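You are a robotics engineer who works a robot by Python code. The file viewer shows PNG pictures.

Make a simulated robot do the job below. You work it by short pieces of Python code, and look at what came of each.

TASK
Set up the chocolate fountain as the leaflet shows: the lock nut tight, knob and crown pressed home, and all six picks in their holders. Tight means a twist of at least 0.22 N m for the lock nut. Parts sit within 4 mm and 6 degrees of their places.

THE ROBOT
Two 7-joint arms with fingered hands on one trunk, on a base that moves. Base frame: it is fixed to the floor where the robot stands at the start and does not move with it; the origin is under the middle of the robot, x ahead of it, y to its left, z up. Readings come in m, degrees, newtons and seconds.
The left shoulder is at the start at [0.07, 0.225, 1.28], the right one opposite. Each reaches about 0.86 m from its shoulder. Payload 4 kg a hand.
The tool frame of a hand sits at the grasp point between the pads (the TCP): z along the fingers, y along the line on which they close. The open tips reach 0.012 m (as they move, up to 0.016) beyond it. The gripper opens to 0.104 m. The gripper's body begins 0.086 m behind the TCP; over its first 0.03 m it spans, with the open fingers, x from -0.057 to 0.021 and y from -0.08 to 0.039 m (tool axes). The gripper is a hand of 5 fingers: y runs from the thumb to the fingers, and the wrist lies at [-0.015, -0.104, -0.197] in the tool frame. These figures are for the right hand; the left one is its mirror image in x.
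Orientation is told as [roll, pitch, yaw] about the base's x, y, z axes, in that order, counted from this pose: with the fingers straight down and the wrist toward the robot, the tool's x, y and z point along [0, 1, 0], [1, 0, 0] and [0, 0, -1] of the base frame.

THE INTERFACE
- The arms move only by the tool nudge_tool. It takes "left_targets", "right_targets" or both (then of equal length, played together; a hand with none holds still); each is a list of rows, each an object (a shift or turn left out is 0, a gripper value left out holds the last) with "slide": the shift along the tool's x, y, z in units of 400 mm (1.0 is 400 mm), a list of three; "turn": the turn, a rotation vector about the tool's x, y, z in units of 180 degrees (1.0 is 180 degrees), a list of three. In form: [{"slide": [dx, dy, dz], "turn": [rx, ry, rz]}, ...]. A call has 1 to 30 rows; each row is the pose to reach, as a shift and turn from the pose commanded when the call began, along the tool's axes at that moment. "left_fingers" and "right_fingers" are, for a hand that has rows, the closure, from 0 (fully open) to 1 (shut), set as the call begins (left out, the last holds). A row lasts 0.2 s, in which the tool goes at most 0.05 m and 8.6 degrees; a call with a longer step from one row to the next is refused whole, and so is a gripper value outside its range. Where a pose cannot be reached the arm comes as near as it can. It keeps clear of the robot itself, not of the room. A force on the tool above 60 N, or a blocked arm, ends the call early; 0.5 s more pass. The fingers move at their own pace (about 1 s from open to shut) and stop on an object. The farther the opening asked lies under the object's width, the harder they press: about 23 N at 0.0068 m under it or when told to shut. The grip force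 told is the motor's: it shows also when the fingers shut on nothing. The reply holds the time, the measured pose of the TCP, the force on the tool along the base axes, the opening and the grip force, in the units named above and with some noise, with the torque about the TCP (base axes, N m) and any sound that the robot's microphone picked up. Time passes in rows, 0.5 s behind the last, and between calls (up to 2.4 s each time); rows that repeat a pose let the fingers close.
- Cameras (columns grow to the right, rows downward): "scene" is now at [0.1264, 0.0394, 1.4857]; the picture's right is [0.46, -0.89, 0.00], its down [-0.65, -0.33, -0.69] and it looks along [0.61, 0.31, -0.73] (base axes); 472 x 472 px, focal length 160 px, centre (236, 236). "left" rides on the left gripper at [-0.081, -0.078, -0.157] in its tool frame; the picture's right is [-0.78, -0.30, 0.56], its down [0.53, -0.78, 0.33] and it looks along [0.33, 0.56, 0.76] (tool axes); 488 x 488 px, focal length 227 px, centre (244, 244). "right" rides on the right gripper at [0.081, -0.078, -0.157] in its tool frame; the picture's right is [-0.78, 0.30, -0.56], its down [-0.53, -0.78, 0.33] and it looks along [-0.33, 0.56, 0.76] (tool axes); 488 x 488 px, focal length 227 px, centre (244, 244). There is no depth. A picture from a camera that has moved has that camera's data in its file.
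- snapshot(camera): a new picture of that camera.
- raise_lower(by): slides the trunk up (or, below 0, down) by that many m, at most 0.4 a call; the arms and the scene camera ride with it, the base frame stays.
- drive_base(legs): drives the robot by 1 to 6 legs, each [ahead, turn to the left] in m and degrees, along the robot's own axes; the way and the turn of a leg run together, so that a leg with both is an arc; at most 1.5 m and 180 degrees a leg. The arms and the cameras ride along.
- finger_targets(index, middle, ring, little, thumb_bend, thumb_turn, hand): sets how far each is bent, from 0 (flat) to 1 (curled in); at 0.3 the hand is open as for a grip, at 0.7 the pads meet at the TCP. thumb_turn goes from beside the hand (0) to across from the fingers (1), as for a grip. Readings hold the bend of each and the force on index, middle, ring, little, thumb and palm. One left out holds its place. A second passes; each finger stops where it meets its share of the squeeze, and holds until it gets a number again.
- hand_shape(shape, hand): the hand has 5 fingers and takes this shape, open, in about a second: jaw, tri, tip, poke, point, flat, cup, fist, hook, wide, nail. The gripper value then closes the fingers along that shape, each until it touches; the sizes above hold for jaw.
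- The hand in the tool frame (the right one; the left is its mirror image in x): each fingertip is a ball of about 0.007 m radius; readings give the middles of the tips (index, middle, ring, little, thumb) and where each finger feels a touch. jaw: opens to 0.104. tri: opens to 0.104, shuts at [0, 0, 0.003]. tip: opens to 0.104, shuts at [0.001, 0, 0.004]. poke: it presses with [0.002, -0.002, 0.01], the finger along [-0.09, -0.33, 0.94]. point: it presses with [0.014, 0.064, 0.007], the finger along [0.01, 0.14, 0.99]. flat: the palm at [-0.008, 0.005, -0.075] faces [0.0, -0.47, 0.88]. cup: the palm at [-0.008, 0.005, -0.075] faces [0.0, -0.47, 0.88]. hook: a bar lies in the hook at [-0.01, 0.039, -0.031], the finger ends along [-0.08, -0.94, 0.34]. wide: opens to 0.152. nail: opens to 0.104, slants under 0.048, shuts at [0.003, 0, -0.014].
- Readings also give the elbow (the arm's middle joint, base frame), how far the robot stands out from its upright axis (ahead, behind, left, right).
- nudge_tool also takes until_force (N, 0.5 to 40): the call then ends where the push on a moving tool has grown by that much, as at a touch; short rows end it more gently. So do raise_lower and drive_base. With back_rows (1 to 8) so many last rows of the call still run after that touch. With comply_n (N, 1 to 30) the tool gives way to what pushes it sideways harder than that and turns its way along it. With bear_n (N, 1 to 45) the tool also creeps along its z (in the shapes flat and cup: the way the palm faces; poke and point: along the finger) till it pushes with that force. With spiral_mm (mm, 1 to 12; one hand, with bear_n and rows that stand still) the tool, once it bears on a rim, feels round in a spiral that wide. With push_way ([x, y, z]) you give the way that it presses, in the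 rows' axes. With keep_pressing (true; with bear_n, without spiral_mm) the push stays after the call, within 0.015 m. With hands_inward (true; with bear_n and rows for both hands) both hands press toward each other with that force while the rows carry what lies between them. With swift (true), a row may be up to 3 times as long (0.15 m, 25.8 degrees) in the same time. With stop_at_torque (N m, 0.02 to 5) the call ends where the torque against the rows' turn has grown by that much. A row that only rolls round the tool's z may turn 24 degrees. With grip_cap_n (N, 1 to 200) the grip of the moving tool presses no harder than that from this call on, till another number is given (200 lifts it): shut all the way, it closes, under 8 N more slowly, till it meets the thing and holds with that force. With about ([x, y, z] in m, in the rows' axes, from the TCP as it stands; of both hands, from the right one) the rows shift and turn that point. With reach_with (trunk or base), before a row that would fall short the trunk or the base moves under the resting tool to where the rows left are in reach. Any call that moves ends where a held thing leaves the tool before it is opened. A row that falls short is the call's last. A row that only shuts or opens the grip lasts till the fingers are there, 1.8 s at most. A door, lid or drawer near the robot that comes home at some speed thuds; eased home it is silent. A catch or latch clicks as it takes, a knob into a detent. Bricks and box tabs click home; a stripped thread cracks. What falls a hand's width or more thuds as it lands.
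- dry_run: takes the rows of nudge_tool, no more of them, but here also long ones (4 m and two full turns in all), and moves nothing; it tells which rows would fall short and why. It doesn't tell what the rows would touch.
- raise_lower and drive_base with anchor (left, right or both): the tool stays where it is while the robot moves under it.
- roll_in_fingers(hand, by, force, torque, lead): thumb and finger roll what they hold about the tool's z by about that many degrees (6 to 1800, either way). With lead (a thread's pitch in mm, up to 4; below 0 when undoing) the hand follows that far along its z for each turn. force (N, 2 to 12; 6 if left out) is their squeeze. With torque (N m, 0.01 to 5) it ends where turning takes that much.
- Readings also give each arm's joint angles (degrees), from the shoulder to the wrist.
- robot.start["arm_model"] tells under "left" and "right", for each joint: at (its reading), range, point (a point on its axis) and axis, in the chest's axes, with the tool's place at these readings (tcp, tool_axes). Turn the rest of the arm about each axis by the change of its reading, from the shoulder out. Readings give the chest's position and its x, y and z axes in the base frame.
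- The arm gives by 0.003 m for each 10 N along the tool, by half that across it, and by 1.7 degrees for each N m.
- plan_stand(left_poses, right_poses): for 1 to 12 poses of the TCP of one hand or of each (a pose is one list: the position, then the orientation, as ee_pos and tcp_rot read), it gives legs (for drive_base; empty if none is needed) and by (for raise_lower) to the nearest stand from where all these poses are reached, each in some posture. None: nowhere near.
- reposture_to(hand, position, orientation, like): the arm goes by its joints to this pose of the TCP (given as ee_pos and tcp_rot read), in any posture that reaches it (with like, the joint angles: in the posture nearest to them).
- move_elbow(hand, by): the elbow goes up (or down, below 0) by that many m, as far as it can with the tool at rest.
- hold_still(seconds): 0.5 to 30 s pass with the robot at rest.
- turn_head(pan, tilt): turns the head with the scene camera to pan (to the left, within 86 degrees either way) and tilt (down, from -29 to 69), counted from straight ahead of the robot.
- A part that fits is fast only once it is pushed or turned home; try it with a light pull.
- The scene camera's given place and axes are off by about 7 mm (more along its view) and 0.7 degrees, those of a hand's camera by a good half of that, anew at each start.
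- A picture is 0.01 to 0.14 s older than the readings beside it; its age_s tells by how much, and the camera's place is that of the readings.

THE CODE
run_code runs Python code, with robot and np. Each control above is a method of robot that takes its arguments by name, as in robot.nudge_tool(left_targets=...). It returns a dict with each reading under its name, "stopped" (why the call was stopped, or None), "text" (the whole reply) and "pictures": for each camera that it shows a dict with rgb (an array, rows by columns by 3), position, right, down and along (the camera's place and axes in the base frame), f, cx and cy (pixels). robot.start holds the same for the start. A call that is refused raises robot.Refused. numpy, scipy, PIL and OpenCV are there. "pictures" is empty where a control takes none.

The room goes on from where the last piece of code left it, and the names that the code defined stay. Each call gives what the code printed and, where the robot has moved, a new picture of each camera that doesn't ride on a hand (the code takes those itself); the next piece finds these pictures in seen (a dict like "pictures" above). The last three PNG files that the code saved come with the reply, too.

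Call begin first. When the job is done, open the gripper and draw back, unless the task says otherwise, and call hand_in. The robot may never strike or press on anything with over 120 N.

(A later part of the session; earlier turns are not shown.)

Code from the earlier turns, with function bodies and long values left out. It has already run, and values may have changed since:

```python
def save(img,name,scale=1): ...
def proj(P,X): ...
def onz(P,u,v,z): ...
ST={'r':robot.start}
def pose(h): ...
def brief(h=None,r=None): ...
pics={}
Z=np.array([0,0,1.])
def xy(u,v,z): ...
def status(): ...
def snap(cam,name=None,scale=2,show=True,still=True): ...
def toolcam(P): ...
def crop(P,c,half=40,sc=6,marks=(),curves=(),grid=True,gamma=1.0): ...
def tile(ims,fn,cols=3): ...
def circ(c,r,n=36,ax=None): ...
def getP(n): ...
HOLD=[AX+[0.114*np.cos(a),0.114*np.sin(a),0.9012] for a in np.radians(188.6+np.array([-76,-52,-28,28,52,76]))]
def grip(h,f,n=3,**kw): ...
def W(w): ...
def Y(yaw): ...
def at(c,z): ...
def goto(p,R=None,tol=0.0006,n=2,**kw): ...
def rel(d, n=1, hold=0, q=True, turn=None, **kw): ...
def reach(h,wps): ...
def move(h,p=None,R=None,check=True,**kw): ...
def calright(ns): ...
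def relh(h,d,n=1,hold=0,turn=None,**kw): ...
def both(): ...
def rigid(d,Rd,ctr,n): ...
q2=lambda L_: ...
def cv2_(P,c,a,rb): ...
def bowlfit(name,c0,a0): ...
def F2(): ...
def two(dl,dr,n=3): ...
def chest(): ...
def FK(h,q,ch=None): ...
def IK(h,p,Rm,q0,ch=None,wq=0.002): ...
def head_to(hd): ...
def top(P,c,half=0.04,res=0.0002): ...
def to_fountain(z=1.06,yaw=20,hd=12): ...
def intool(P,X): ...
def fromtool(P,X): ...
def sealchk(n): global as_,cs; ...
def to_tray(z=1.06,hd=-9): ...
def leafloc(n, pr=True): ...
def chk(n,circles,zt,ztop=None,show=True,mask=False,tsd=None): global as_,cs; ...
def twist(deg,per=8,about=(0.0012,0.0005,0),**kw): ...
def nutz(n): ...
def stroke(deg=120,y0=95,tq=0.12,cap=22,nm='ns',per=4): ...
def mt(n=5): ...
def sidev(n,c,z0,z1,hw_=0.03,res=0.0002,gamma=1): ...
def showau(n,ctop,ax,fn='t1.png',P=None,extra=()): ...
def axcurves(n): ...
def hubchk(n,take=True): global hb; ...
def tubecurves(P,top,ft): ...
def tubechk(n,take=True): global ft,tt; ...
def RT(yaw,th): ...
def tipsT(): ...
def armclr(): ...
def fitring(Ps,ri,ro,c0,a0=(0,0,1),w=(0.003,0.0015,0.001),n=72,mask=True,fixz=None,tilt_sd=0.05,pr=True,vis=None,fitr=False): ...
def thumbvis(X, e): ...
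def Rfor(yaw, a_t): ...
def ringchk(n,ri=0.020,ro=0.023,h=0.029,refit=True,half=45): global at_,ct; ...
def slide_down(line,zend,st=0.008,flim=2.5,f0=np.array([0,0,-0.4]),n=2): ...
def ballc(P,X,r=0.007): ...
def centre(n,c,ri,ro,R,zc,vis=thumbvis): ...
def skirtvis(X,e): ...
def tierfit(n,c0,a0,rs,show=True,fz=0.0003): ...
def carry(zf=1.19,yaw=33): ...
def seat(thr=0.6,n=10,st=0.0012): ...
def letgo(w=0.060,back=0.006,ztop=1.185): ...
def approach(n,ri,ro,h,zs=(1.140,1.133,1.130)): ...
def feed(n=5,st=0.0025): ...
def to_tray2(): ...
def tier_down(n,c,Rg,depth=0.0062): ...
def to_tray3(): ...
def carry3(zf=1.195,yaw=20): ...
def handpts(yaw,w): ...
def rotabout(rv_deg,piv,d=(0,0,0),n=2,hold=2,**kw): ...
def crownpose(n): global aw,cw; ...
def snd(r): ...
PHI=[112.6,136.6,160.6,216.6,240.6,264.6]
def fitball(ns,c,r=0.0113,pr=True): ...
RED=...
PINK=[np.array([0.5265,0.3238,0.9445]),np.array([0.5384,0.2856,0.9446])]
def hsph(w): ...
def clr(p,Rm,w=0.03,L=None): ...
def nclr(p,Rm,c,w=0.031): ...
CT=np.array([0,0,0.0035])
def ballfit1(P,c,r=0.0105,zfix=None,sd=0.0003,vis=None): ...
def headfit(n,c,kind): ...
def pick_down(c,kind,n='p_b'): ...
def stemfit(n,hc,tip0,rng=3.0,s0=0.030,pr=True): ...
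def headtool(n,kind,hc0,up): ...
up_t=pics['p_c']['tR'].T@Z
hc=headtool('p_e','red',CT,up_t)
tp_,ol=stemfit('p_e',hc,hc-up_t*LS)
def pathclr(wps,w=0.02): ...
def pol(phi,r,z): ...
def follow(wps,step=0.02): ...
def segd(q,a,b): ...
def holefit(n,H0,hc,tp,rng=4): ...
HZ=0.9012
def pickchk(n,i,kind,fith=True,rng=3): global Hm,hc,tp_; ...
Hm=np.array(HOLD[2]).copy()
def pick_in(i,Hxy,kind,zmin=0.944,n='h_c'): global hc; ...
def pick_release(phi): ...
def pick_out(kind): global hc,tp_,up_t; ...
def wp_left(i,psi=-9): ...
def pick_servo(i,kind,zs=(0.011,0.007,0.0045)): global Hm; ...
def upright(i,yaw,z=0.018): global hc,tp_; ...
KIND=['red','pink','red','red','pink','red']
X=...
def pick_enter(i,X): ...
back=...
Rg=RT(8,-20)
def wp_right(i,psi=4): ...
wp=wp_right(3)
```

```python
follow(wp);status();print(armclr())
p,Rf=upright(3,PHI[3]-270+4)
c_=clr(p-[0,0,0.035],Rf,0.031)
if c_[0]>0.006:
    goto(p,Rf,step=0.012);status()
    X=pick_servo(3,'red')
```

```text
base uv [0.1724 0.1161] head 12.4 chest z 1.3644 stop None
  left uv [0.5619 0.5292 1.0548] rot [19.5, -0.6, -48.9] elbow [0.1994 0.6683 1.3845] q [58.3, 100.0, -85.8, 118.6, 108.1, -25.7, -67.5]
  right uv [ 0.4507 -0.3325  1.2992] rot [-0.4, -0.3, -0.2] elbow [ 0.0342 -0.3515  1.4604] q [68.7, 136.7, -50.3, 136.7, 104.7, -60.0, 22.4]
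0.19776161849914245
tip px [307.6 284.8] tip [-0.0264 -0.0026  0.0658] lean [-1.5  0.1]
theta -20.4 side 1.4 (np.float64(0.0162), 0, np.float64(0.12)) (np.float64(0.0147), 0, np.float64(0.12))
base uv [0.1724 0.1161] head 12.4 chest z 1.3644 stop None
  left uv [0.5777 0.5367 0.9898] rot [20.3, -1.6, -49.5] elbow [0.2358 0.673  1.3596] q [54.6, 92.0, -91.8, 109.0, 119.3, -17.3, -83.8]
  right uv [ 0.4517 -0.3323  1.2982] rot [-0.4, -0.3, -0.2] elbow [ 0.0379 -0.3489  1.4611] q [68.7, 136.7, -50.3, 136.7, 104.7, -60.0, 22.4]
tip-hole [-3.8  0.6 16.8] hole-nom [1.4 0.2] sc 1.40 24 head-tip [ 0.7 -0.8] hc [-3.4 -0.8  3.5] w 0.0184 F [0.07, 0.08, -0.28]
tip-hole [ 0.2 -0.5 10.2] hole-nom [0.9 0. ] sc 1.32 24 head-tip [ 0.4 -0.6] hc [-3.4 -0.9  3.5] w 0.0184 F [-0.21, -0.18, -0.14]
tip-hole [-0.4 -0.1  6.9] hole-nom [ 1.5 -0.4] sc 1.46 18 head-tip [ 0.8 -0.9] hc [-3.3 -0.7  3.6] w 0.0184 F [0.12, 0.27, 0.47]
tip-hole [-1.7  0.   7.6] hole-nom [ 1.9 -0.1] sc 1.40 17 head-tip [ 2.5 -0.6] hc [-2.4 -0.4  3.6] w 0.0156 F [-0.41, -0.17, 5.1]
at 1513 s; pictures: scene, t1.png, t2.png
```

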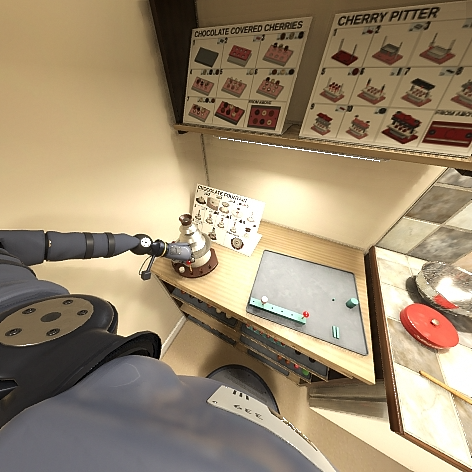

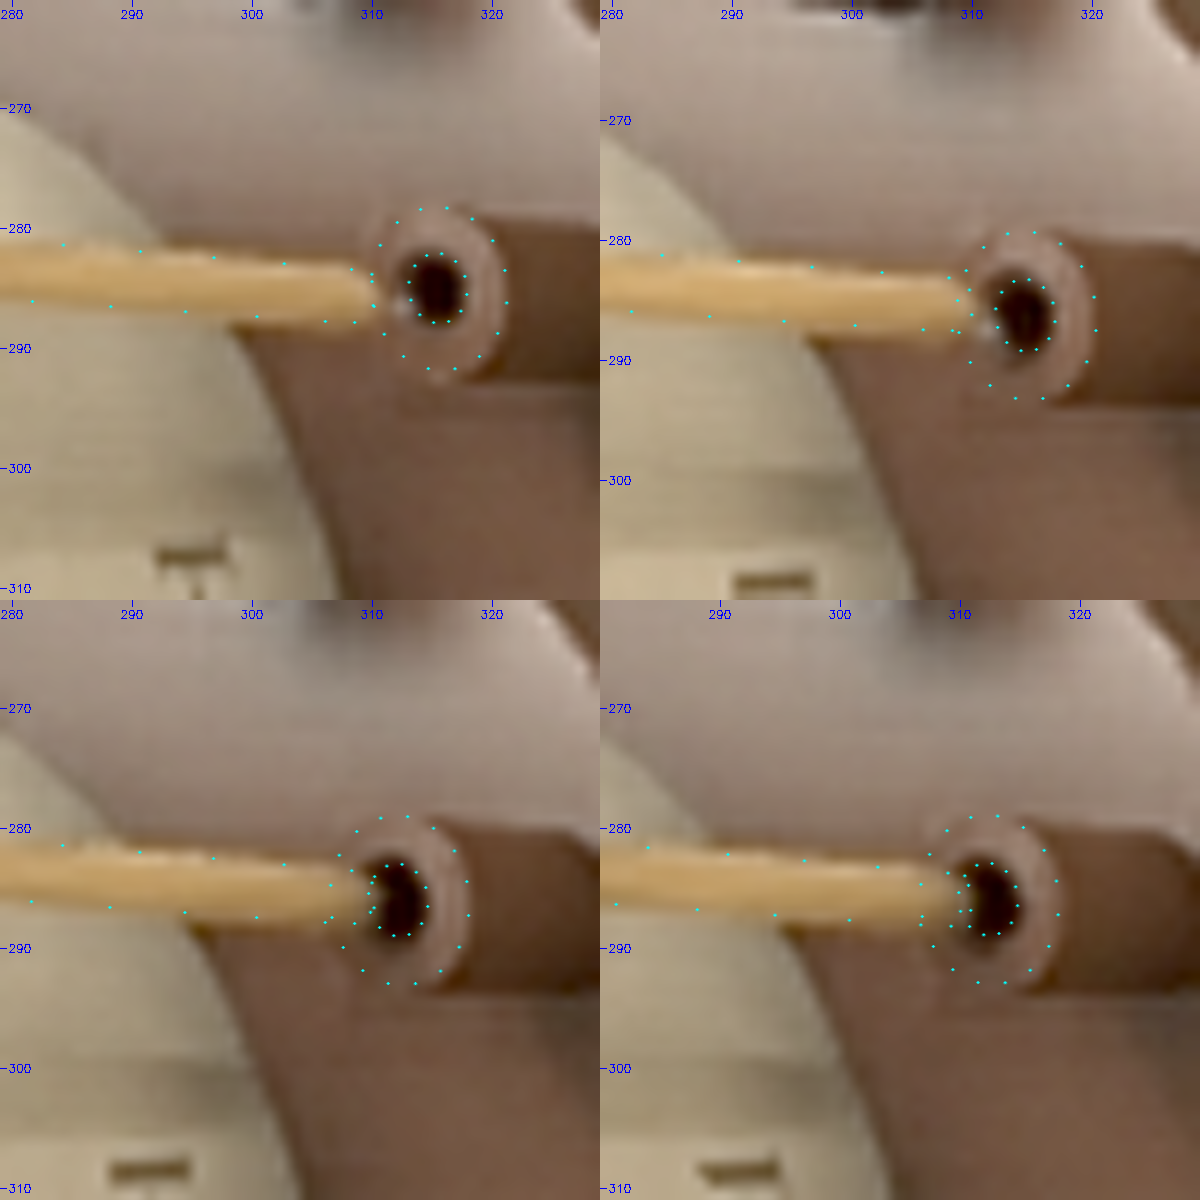

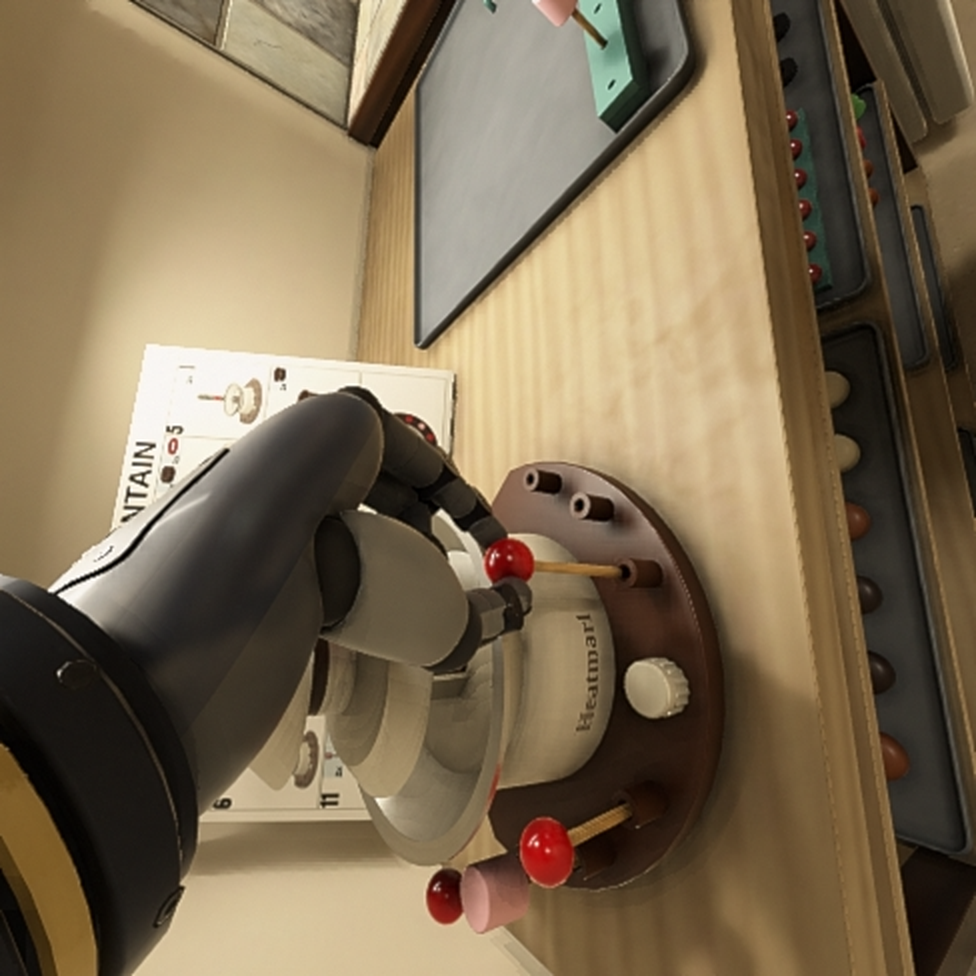

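```python
P=getP('h_b');Pt=toolcam(pics['h_b'])
q=proj(Pt,tp_);Xc=onz(P,*q,HZ+0.002);tc=intool('h_b',Xc)
print('contact tip',(Xc-Hm)*1000,'tool',tc,'length',np.linalg.norm(tc-hc),'head',fromtool('h_b',hc),ST['r']['left_fingertips'])
rel([0,0,0.003],2,2,q=False);rel([0,0,0.004],2,2,q=False)
print(ST['r']['left_fingertips'])
X,Xh,im=pickchk('h_b2',3,'red',rng=2);save(im,'t1.png')
save(crop(toolcam(pics['h_b2']),(262,284),30,13,curves=[ballc(Pt,pics['h_b2']['tips'][i]) for i in (0,4)]+[ballc(Pt,hc,0.0105)],gamma=0.6),'t2.png')
```

```text
contact tip [2.6743 0.6113 2.    ] tool [-0.0256 -0.0022  0.0718] length 0.0721134601391514 head [0.4618 0.64   0.9753] [[0.0001, 0.0156, 0.0043], [0.0078, -0.003, -0.0545], [0.025, -0.0048, -0.0615], [0.0374, -0.0071, -0.068], [0.0003, -0.0148, 0.0031]]
left t 1513.4 p [0.4619, 0.6414, 0.9793] rot [20.4, -1.5, -49.5] F [-0.6, 0.5, -0.3] T [-0.01, 0.0, -0.02] w 0.015 g 3.7 ff [2.6, 0.1, 0.0, 0.0, 2.8, 0.1] stop None
left t 1514.3 p [0.4616, 0.6409, 0.9837] rot [20.4, -1.6, -49.4] F [0.0, 0.0, -0.7] T [0.0, -0.04, -0.04] w 0.0159 g 4.0 ff [2.8, 0.0, 0.1, 0.1, 2.8, 0.0] stop None
[[-0.0012, 0.0151, 0.0042], [0.0078, -0.003, -0.0545], [0.025, -0.0048, -0.0615], [0.0374, -0.0071, -0.068], [-0.001, -0.014, 0.0017]]
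tip-hole [-1.5  1.5 11.4] hole-nom [0.5 0.5] sc 1.39 24 head-tip [ 1.8 -1.5] hc [-3.4 -0.9  3.6] w 0.0159 F [-0.16, 0.11, -0.04]
at 1515 s; pictures: scene, t1.png, t2.png
```

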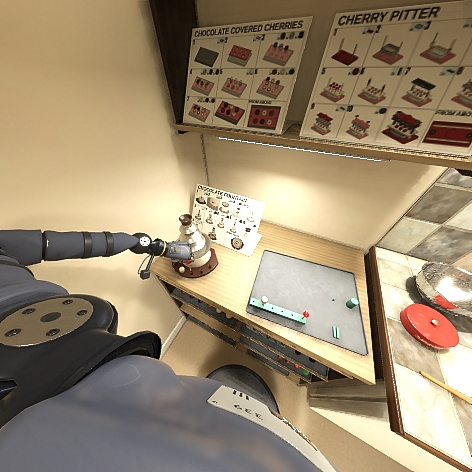

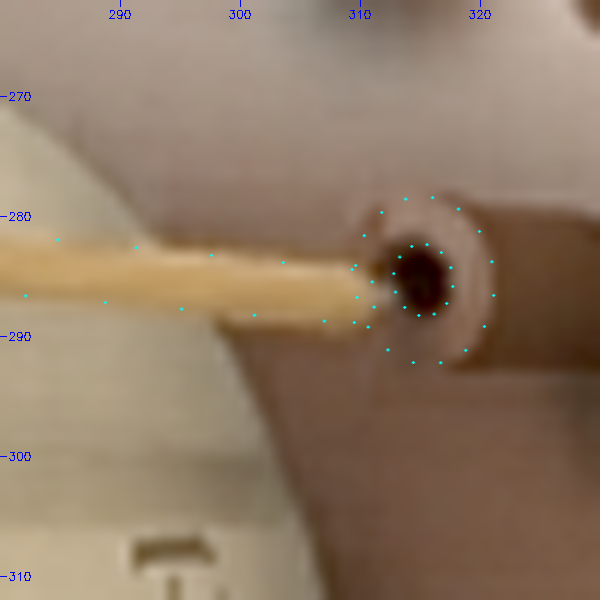

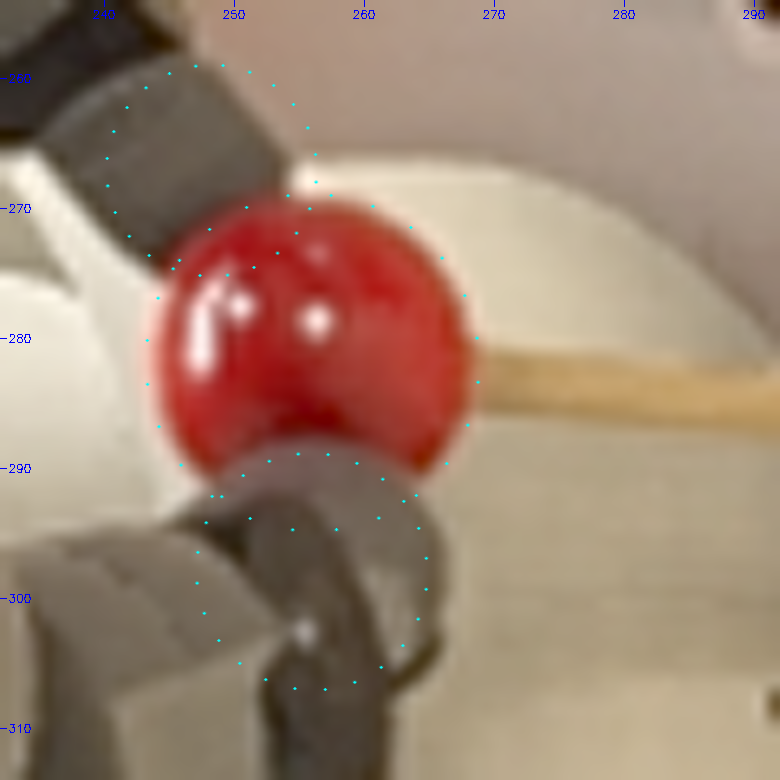

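```python
LS=0.0693
o=toolcam(pics['h_b2'])['position'];hc=o+(hc-o)*(0.0063-o[2])/(hc[2]-o[2]);print(hc)
def pick_fine(i,zs=(0.0065,0.0045),tol=0.0008,n=5):
    ims=[];X,Xh,im=pickchk('h_b',i,KIND[i],rng=2);ims.append(im)
    for z in zs:
        for k in range(n):
            rel(np.r_[(Hm-X)[:2]*0.65,(HZ+z-X[2])*0.8],1,1)
            X,Xh,im=pickchk('h_b',i,KIND[i],rng=1.5);ims.append(im)
            if ST['r']['left_mean force'][2]>1.2: print('touch');tile(ims[-4:],'t1.png',2);return X
            if np.linalg.norm((Hm-X)[:2])<tol*(1.6 if z>0.005 else 1) and abs(X[2]-HZ-z)<0.0015: break
    tile(ims[-4:],'t1.png',2);return X
X=pick_fine(3)
```

```text
[-0.0022  0.0004  0.0063]
tip-hole [2.2 2.  6.4] hole-nom [0.5 0.5] sc 1.38 24 head-tip [ 0.6 -1.7] hc [-2.2  0.4  6.3] w 0.0159 F [-0.05, 0.17, -0.16]
tip-hole [0.3 0.8 6.1] hole-nom [0.1 0.7] sc 1.45 19 head-tip [ 0.7 -1.8] hc [-2.2  0.4  6.3] w 0.0159 F [-0.27, -0.22, -0.71]
tip-hole [0.3 0.8 4.6] hole-nom [1.2 0.3] sc 1.38 16 head-tip [ 0.8 -2. ] hc [-2.2  0.4  6.3] w 0.0161 F [0.21, 0.09, -0.32]
tip-hole [ 1.5 -0.6  5.2] hole-nom [1.5 0.3] sc 1.45 19 head-tip [-0.8 -1.1] hc [-1.7  0.1  6.3] w 0.0143 F [-0.15, -0.33, 0.29]
tip-hole [ 0.2 -0.2  4.7] hole-nom [1.6 0.4] sc 1.53 15 head-tip [-0.5 -1.4] hc [-1.7  0.1  6.3] w 0.0142 F [-0.44, -0.22, -0.17]
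at 1519 s; pictures: scene, t1.png
```

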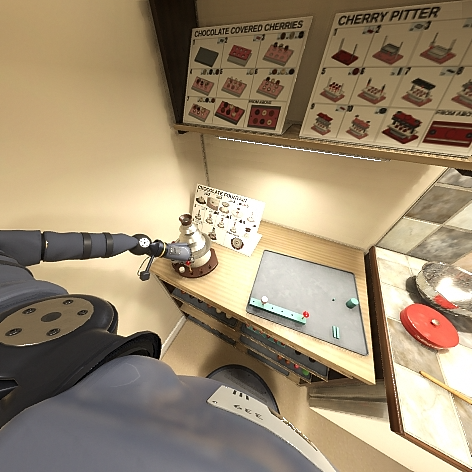

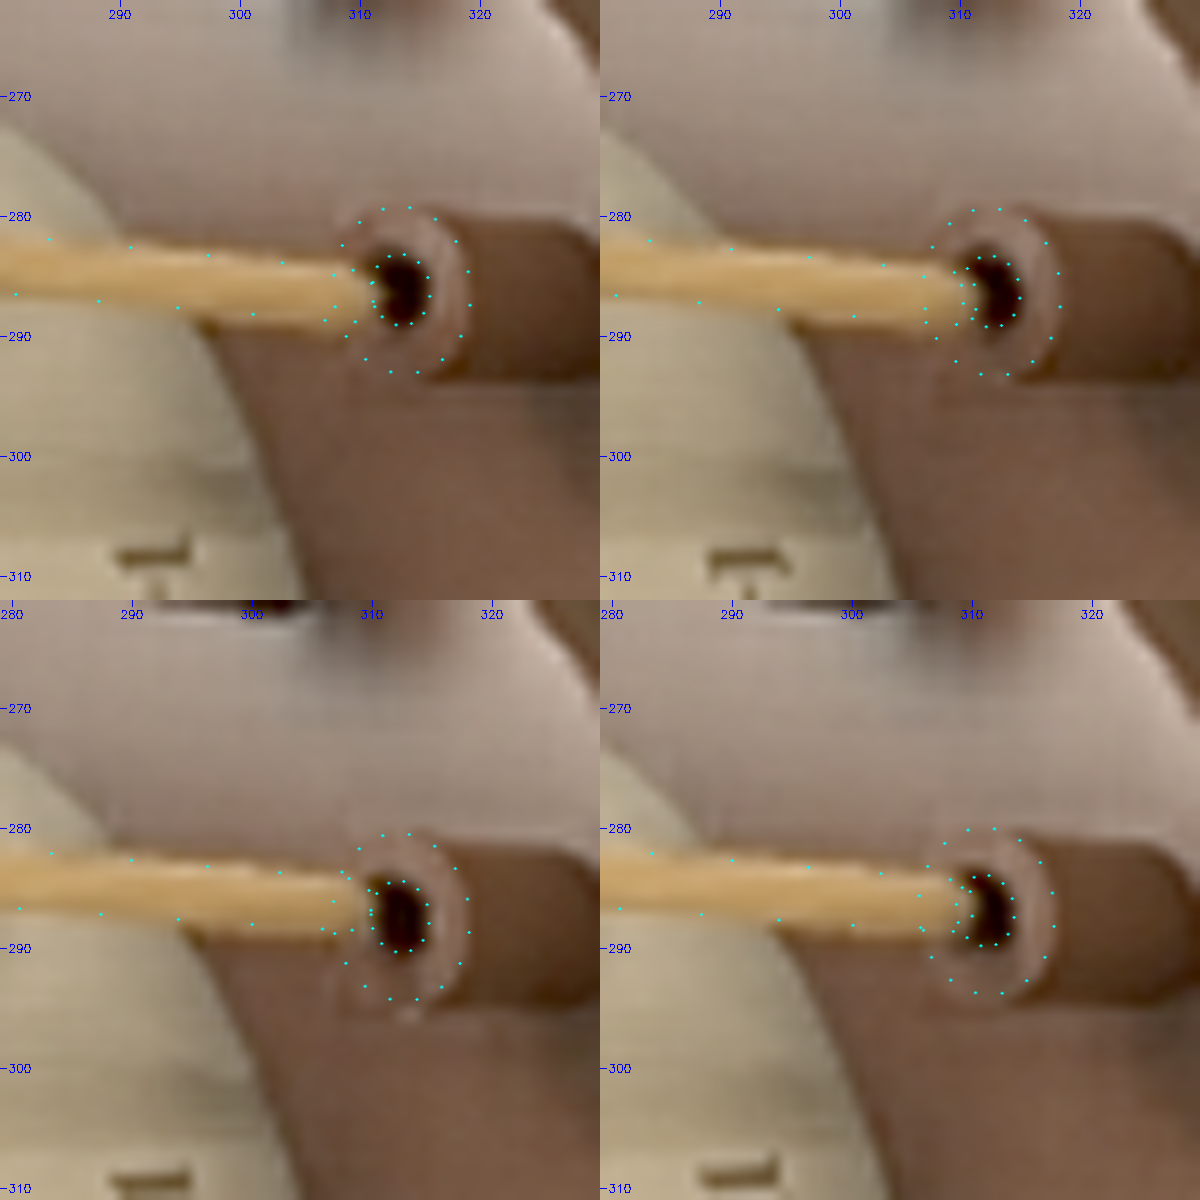

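```python
def pick_try(i,bias=(0,0),n=4):
    ims=[]
    for k in range(n):
        rel([bias[0]*(k==0),bias[1]*(k==0),-0.0015],1,1)
        X,Xh,im=pickchk('h_b',i,KIND[i],fith=False);ims.append(im)
        if ST['r']['left_mean force'][2]>1.0: tile(ims,'t2.png',2);print('touch');return False
    tile(ims,'t2.png',2);return True
Hm=Hm+[-0.0004,0,0]
if pick_try(3,(-0.0006,0)): pick_in(3,Hm,'red')
```

```text
tip-hole [0.1 0.1 3.6] hole-nom [1.2 0.4] sc 0.00 0 head-tip [-0.6 -1.4] hc [-1.8  0.2  6.3] w 0.0142 F [0.06, -0.05, -0.19]
tip-hole [ 0.4 -1.3  1.5] hole-nom [1.2 0.4] sc 0.00 0 head-tip [-1.5 -0.7] hc [-2.3  0.2  6.4] w 0.0136 F [0.17, 0.19, -0.03]
tip-hole [ 5.1 -1.7 -1.1] hole-nom [1.2 0.4] sc 0.00 0 head-tip [-6.9 -5.2] hc [-5.   1.9  6.3] w 0.0136 F [0.24, -0.03, -0.24]
tip-hole [ 5.7  0.7 -1.7] hole-nom [1.2 0.4] sc 0.00 0 head-tip [-6.4 -9.3] hc [-5.9  5.3  6.3] w 0.0136 F [0.21, -0.13, 0.47]
head [-0.3 -8.5] z 0.9636 [-0.08, -0.04, -0.1] 0.0136 [0.1, 0.0, 0.0, 0.1, 0.0, 0.0] []
head [-1.7 -9.4] z 0.9606 [0.1, 0.03, 0.2] 0.0136 [0.0, 0.1, 0.0, 0.0, 0.1, 0.0] []
head [ 0.7 -5.8] z 0.9577 [0.04, 0.12, -0.16] 0.0136 [0.0, 0.0, 0.1, 0.0, 0.1, 0.0] []
head [ 0.7 -4.6] z 0.9562 [-0.13, -0.19, 0.86] 0.0128 [0.5, 0.1, 0.0, 0.0, 0.6, 0.0] []
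head [-0.4 -4. ] z 0.9540 [-0.02, -0.11, 1.3] 0.0107 [1.1, 0.1, 0.1, 0.0, 0.9, 0.1] []
at 1529 s; pictures: scene, t2.png, t1.png
```

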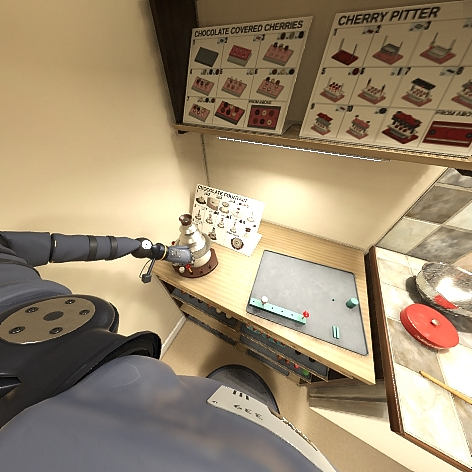

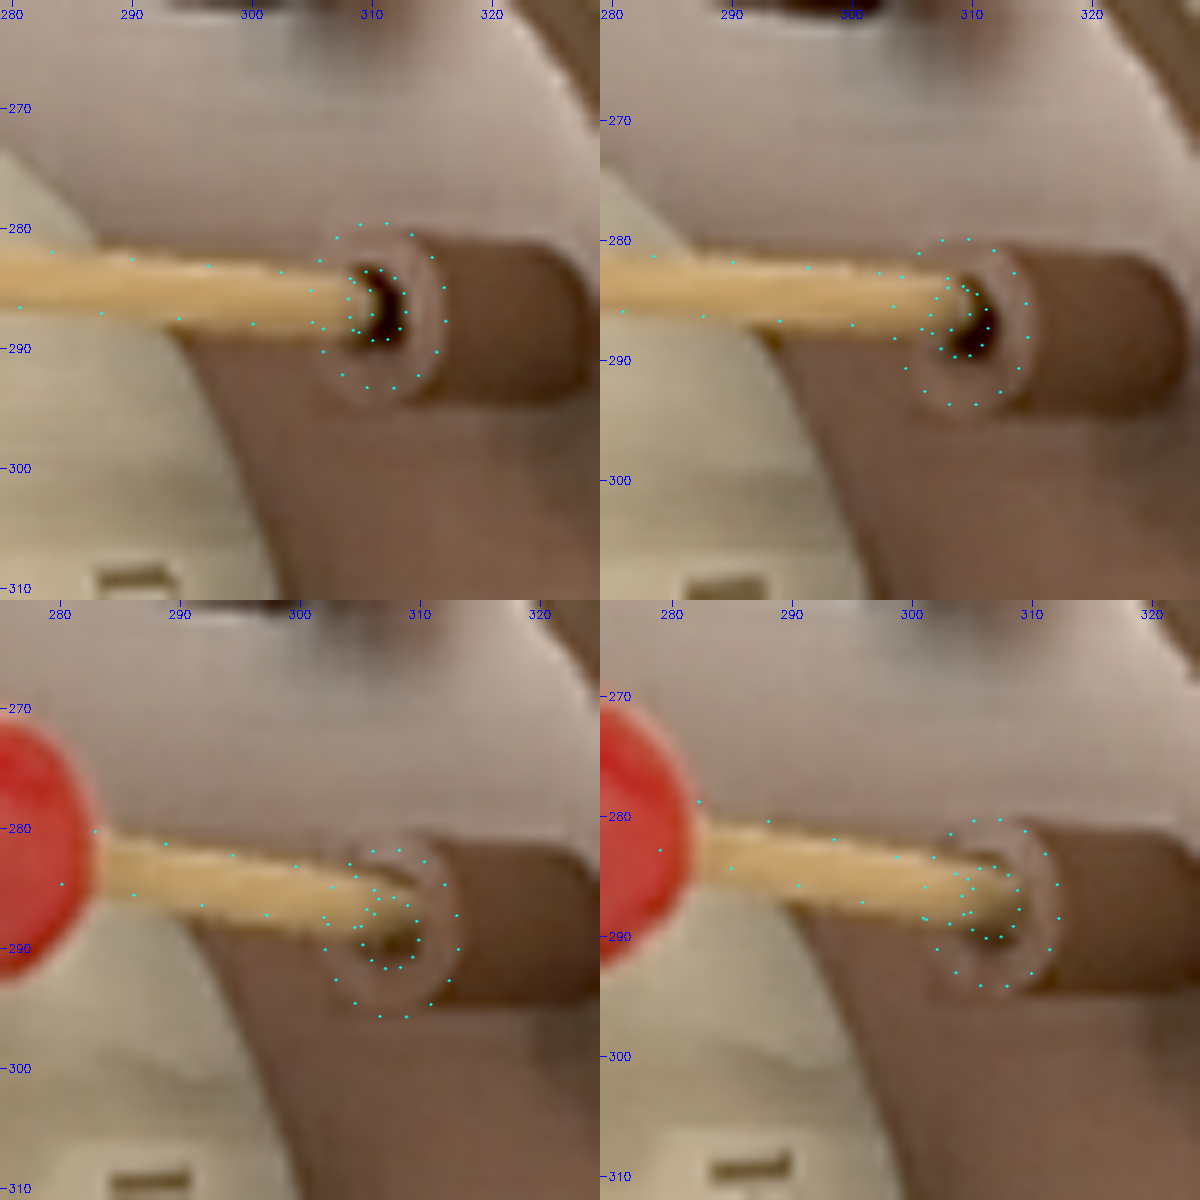

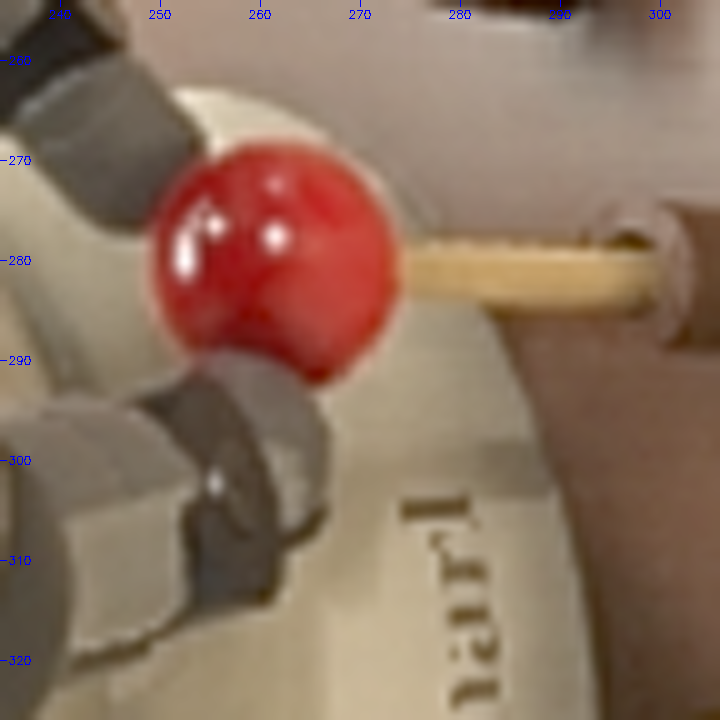

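```python
pick_release(216.6)
up=RT(0,-20).T@Z
w=[(pol(216.6,0.14,1.04),RT(-45,-20))];print(pathclr(w,0.03));follow(w);snap('left','h_e',show=False)
w=[(pol(240,0.16,1.05),RT(-10,-20))];print(pathclr(w,0.03));follow(w);snap('left','h_f',show=False)
w=[(xy(0.66,0.36,1.06),RT(10,-20))];print(pathclr(w,0.03));follow(w);snap('left','h_g',show=False)
ns=['h_d','h_e','h_f']
c,_=fitball(ns,at(HOLD[3],0.951));print((c-HOLD[3])*1000)
tile([crop(getP(n),proj(getP(n),HOLD[3]+[0,0,0.03]),45,6,curves=[ballc(getP(n),c,0.0105),proj(getP(n),HOLD[3]+np.outer(np.linspace(0,0.05,6),Z))],gamma=0.7) for n in ns],'t1.png',3)
```

```text
left t 1531.1 p [0.459, 0.6436, 0.9615] rot [20.4, -1.6, -49.5] F [0.1, 0.4, -0.3] T [0.01, 0.0, 0.0] w 0.0286 g 0.0 ff [0.0, 0.0, 0.0, 0.1, 0.0, 0.0] stop None
left t 1533.4 p [0.4589, 0.6425, 0.9976] rot [20.4, -1.6, -49.6] F [0.2, -0.8, 0.1] T [0.01, -0.01, 0.01] w 0.0286 g 0.0 ff [0.0, 0.1, 0.1, 0.1, 0.1, 0.0] stop None
[(0.0159, 0.117)]
[(0.0423, 0.144)]
[(0.0633, 0.271)]
[0.4566 0.6424 0.951 ] [0.5756 0.5385 0.951 ] r 0.0105 120 0.00028
[-2.4319  1.6793 49.7775]
at 1540 s; pictures: scene, h_d.png, t1.png
```

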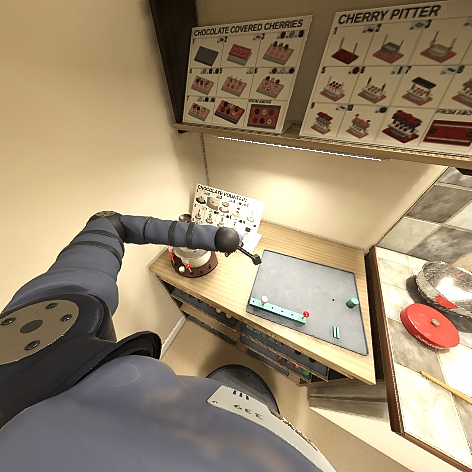

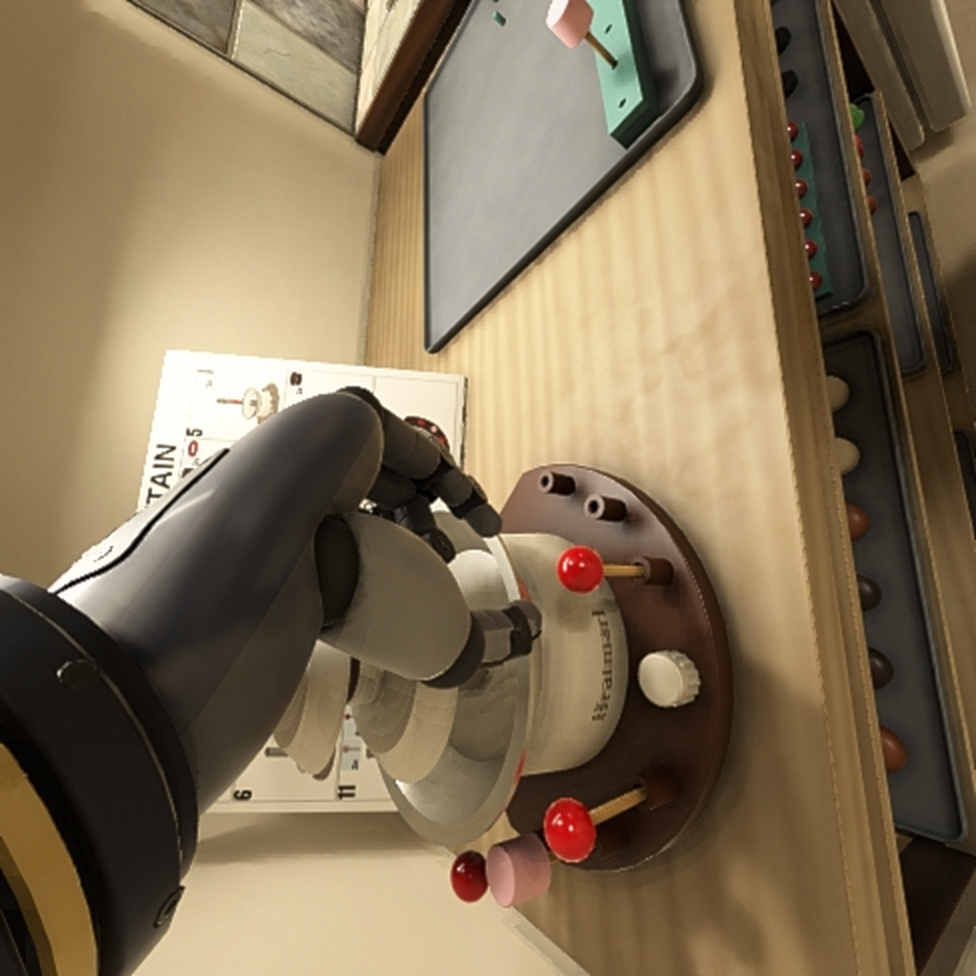

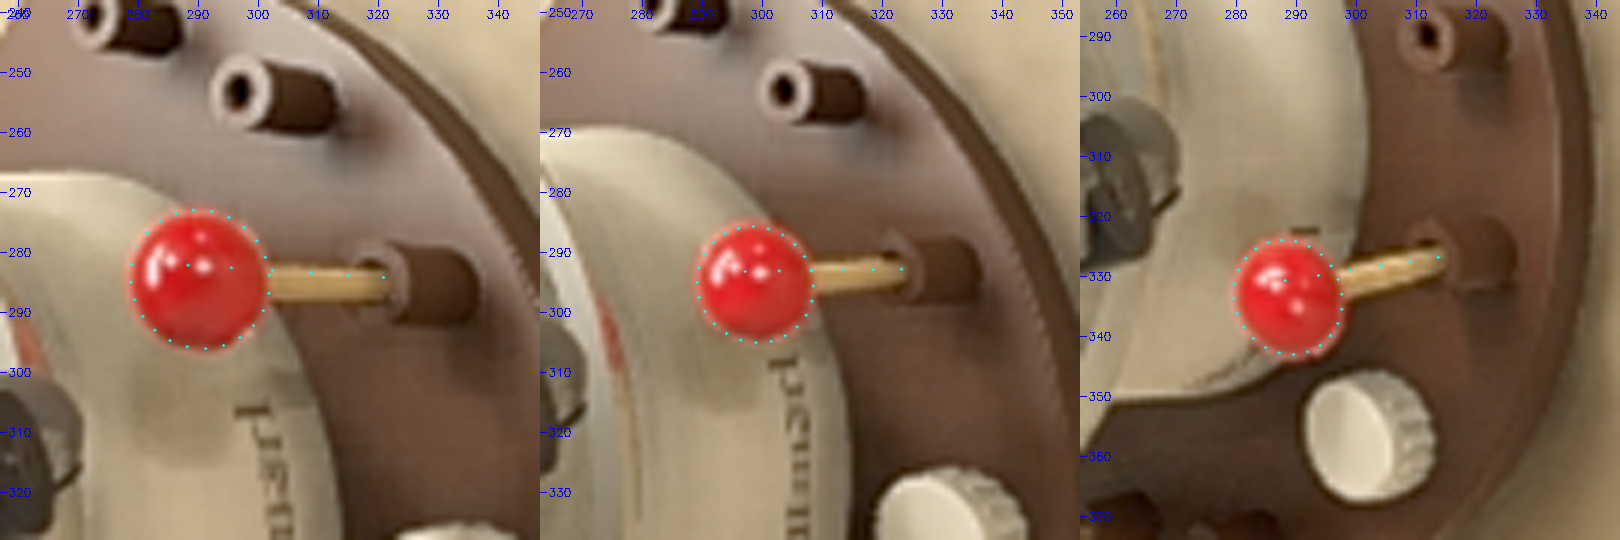

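```python
LS=0.069
def pick_out(kind,cap=5,dz=0.0):
    global hc,tp_,up_t
    grip('left',W(0.004),8,grip_cap_n=cap);brief('left');print(ST['r']['left_fingertips'])
    up_t=pose('left')[1].T@Z
    rel([0,0,0.012],6,0);rel([0,0,0.024],8,0);rel([0,0,0.02],4,1,q=False);snap('left','p_e',show=False)
    hc=headtool('p_e',kind,CT+up_t*dz,up_t);print(hc)
    tp_,ol=stemfit('p_e',hc,hc-up_t*LS,rng=4)
    Pt=toolcam(pics['p_e']);q=proj(Pt,(hc+tp_)/2)
    save(crop(Pt,q-[5,0],40,10,curves=[ol[::2],ballc(Pt,hc,0.0105) if kind=='red' else proj(Pt,circ(hc+up_t*0.0105,0.0113,24,up_t))]),'t1.png')
grip('left',W(0.035),3)
Rg=RT(8,-20);move('left',xy(0.62,0.19,1.03),Rg,q=True,step=0.03);goto(PINK[1]+[0,0,0.03]-Rg@CT,Rg)
c=pick_down(PINK[1],'pink');brief('left')
pick_out('pink',5,-0.0015)
wp=wp_right(4);print(pathclr(wp),reach('left',wp))
```

```text
miss [ -0.4   3.1 -38.2]
miss [  0.7  -1.4 -12.4]
miss [-0.1 -0.1 -2.3]
miss [ 0.5  2.  -2.7]
miss [-1.4 -1.7 -0. ]
miss [ 0.5  0.4 -0.6]
left t 1551.8 p [0.5382, 0.2866, 0.9397] rot [20.1, 0.0, 8.1] F [-0.7, -0.5, 0.7] T [0.0, 0.03, -0.02] w 0.0315 g 0.1 ff [0.0, 0.0, 0.0, 0.0, 0.0, 0.0] stop None
left t 1554.0 p [0.5384, 0.2866, 0.9397] rot [20.1, 0.0, 8.1] F [-0.3, 0.4, 0.2] T [-0.01, -0.01, 0.0] w 0.0148 g 5.0 ff [6.4, 0.0, 0.0, 0.1, 6.0, 0.0] stop None
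[[-0.0005, 0.0152, 0.004], [0.0087, -0.0029, -0.0563], [0.0245, -0.0063, -0.0642], [0.0372, -0.0063, -0.0689], [0.0, -0.017, 0.0029]]
left t 1558.7 p [0.5366, 0.2868, 0.9943] rot [19.9, 0.0, 8.0] F [0.1, -0.1, -0.3] T [-0.03, 0.0, 0.0] w 0.0135 g 5.0 ff [6.2, 0.0, 0.0, 0.0, 6.1, 0.0] stop None
[-0.0014  0.0012  0.005 ]
tip px [307.8 284.9] tip [-0.0257 -0.0015  0.0695] lean [-2.5 -1.2]
[(0.2767, 0.54), (0.1289, 0.376), (0.0391, 0.22)] (True, 'every row is in reach')
at 1559 s; pictures: scene, t1.png
```

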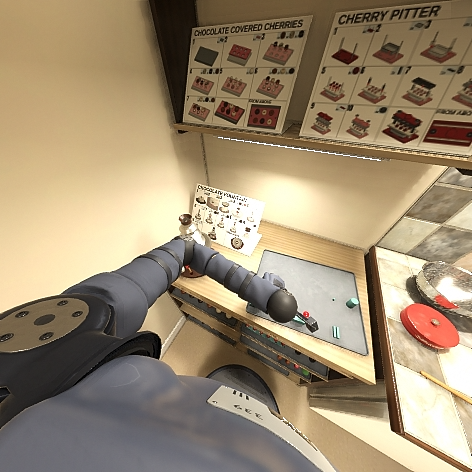

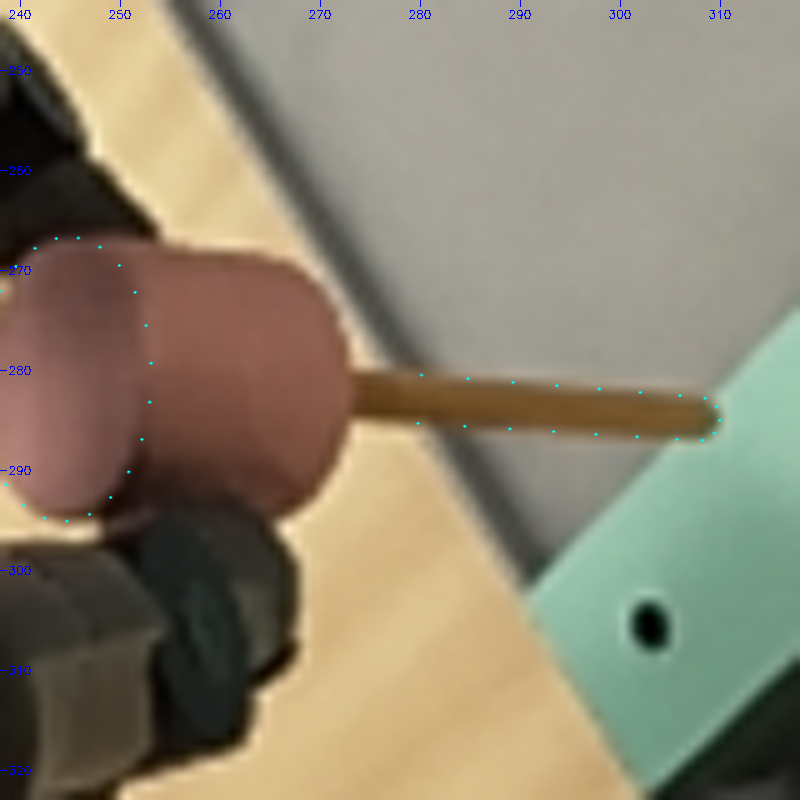

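```python
follow(wp);print(armclr())
p,Rf=upright(4,PHI[4]-270+4,z=0.016)
c_=clr(p-[0,0,0.033],Rf,0.031)
if c_[0]>0.006:
    goto(p,Rf,step=0.012,n=1);status()
    Hm=np.array(HOLD[4]).copy()
    X,Xh,im=pickchk('h_b',4,'pink',rng=4)
    X=pick_fine(4,zs=(0.008,0.0052),n=3)
```

```text
0.20458272380386944
tip px [307.2 285.5] tip [-0.0248 -0.0016  0.0699] lean [0.7 0.8]
theta -19.6 side 1.9 (np.float64(0.0184), 0, np.float64(0.202)) (np.float64(0.0152), 0, np.float64(0.202))
base uv [0.1724 0.1161] head 12.4 chest z 1.3641 stop None
  left uv [0.6067 0.4999 0.9905] rot [19.5, -1.7, -25.4] elbow [0.2651 0.6724 1.3374] q [61.5, 85.9, -97.4, 118.7, 29.3, -25.4, 25.5]
  right uv [ 0.45   -0.3336  1.2991] rot [-0.4, -0.3, -0.1] elbow [ 0.0366 -0.3506  1.4591] q [68.6, 136.7, -50.0, 136.6, 104.9, -60.1, 22.4]
tip-hole [ 1.  -0.6 15.6] hole-nom [0.1 0.1] sc 1.52 24 head-tip [-0.1  1.7] hc [-1.7  0.5  5. ] w 0.0128 F [-0.38, -0.08, -0.85]
tip-hole [ 0.1 -0.8 16.6] hole-nom [1.2 0.1] sc 1.50 24 head-tip [-0.1  1.3] hc [-1.9  0.7  5.1] w 0.0128 F [0.01, 0.01, 0.07]
tip-hole [ 0.5 -0.9  8.2] hole-nom [ 0.5 -0.1] sc 1.76 20 head-tip [0.3 1.7] hc [-1.8  0.6  5.1] w 0.0128 F [0.12, -0.14, -0.28]
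tip-hole [ 0.3 -0.6  6.3] hole-nom [1.2 0. ] sc 1.56 18 head-tip [0.2 1.4] hc [-1.9  0.6  5.1] w 0.0128 F [-0.14, -0.24, -0.15]
at 1571 s; pictures: scene, t1.png
```

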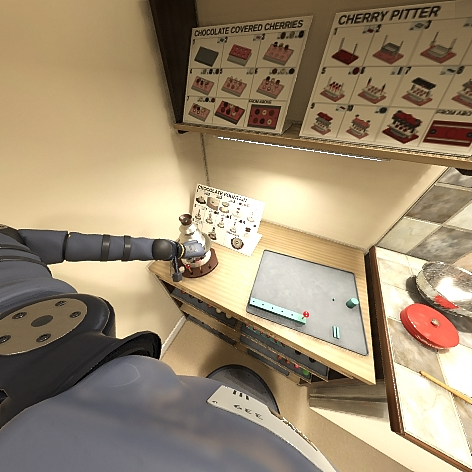

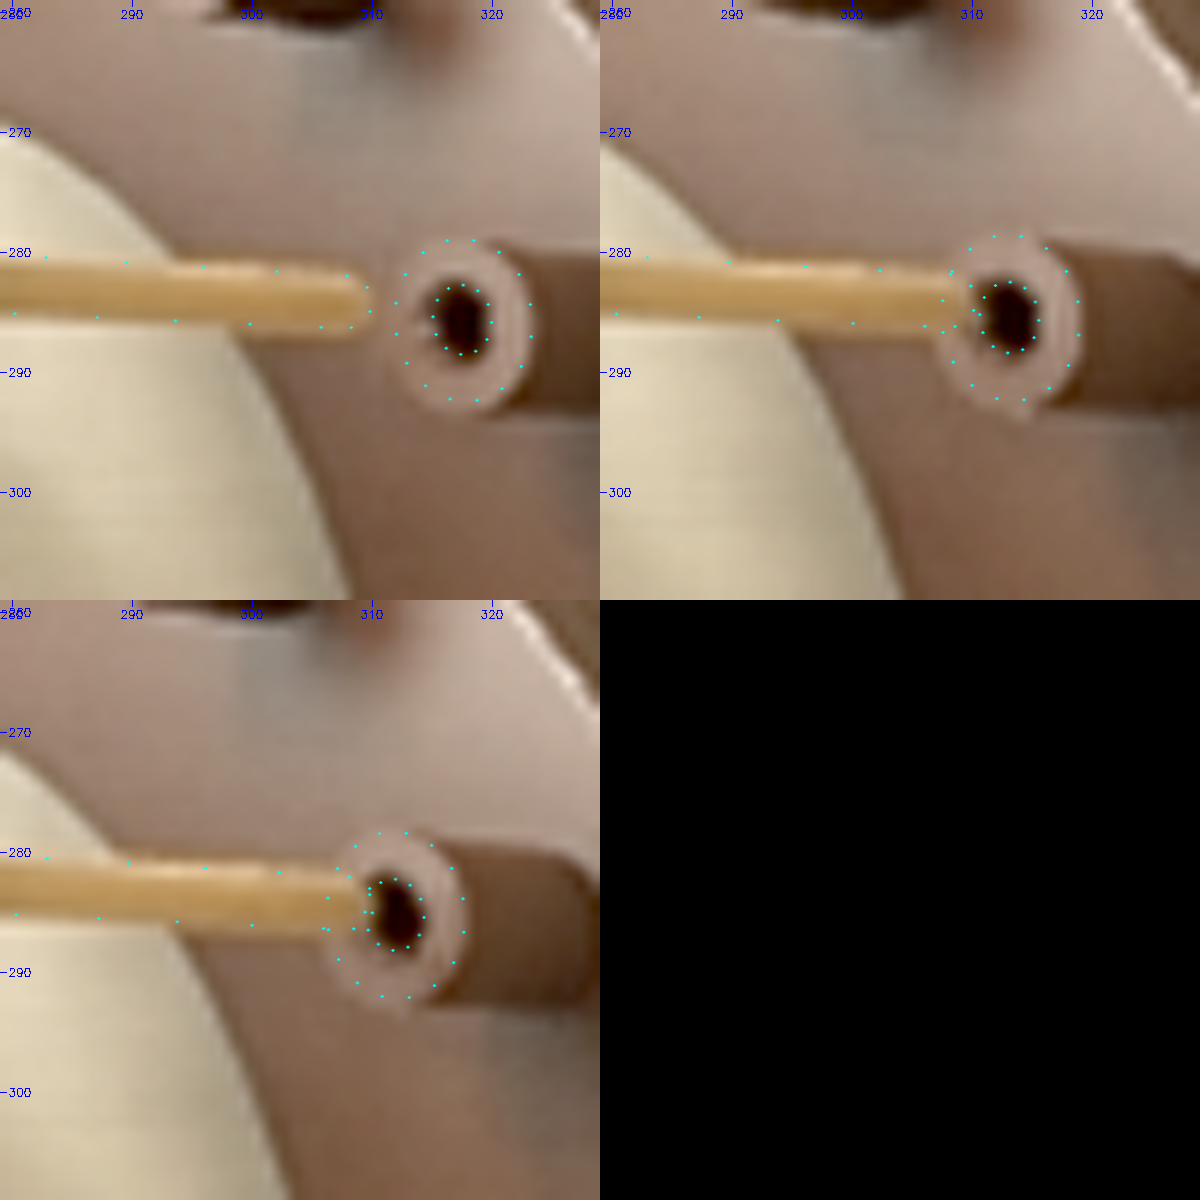

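```python
Hm=Hm+[-0.0004,0,0]
if pick_try(4,(-0.0004,0.0004),n=5): pick_in(4,Hm,'pink')
```

```text
tip-hole [-0.1 -0.5  5.8] hole-nom [0.8 0. ] sc 0.00 0 head-tip [0.1 1.5] hc [-1.8  0.6  5.1] w 0.0128 F [-0.15, -0.16, -0.08]
tip-hole [-3.9 -1.6  4. ] hole-nom [0.8 0. ] sc 0.00 0 head-tip [4.1 2.3] hc [-1.8  0.6  5.1] w 0.0128 F [0.18, -0.14, -0.4]
tip-hole [-0.3 -1.4  2. ] hole-nom [0.8 0. ] sc 0.00 0 head-tip [-0.3  1. ] hc [-2.1  0.4  5. ] w 0.0128 F [0.16, 0.01, 0.09]
tip-hole [-1.6  0.2  0.8] hole-nom [0.8 0. ] sc 0.00 0 head-tip [2.3 0.8] hc [-1.8  0.6  5.1] w 0.0128 F [-0.02, -0.07, -0.28]
tip-hole [-1.6 -0.  -0.3] hole-nom [0.8 0. ] sc 0.00 0 head-tip [ 0.9 -0. ] hc [-2.   0.3  5. ] w 0.0128 F [0.16, -0.44, 0.08]
head [2.2 0.1] z 0.9681 [0.09, 0.22, -0.27] 0.0141 [6.2, 0.0, 0.0, 0.0, 6.2, 0.1] []
head [-0.2  1.2] z 0.9644 [0.67, -0.1, -0.12] 0.0141 [6.3, 0.1, 0.0, 0.0, 6.1, 0.0] []
head [-0.8 -0.9] z 0.9596 [0.29, -0.02, 0.04] 0.0141 [6.3, 0.1, 0.1, 0.0, 6.1, 0.1] []
head [-0.6 -0. ] z 0.9574 [0.02, -0.32, 0.06] 0.014 [5.7, 0.0, 0.0, 0.0, 5.5, 0.0] []
head [-0.9 -1.9] z 0.9564 [0.1, 0.32, -0.13] 0.0137 [5.6, 0.0, 0.0, 0.0, 5.7, 0.0] []
head [-0.8  1.2] z 0.9530 [-0.14, -0.21, -0.2] 0.0134 [5.6, 0.0, 0.0, 0.1, 5.5, 0.0] []
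head [1.  1.2] z 0.9495 [0.0, 0.04, -0.1] 0.0134 [5.5, 0.1, 0.0, 0.0, 5.5, 0.0] []
head [1.4 1.4] z 0.9492 [-0.09, 0.06, 0.45] 0.0134 [5.7, 0.1, 0.1, 0.1, 5.6, 0.0] []
head [ 0.6 -1.1] z 0.9494 [-0.05, 0.18, 2.92] 0.0135 [6.0, 0.0, 0.0, 0.1, 5.6, 0.0] []
at 1584 s; pictures: scene, t2.png, t1.png
```

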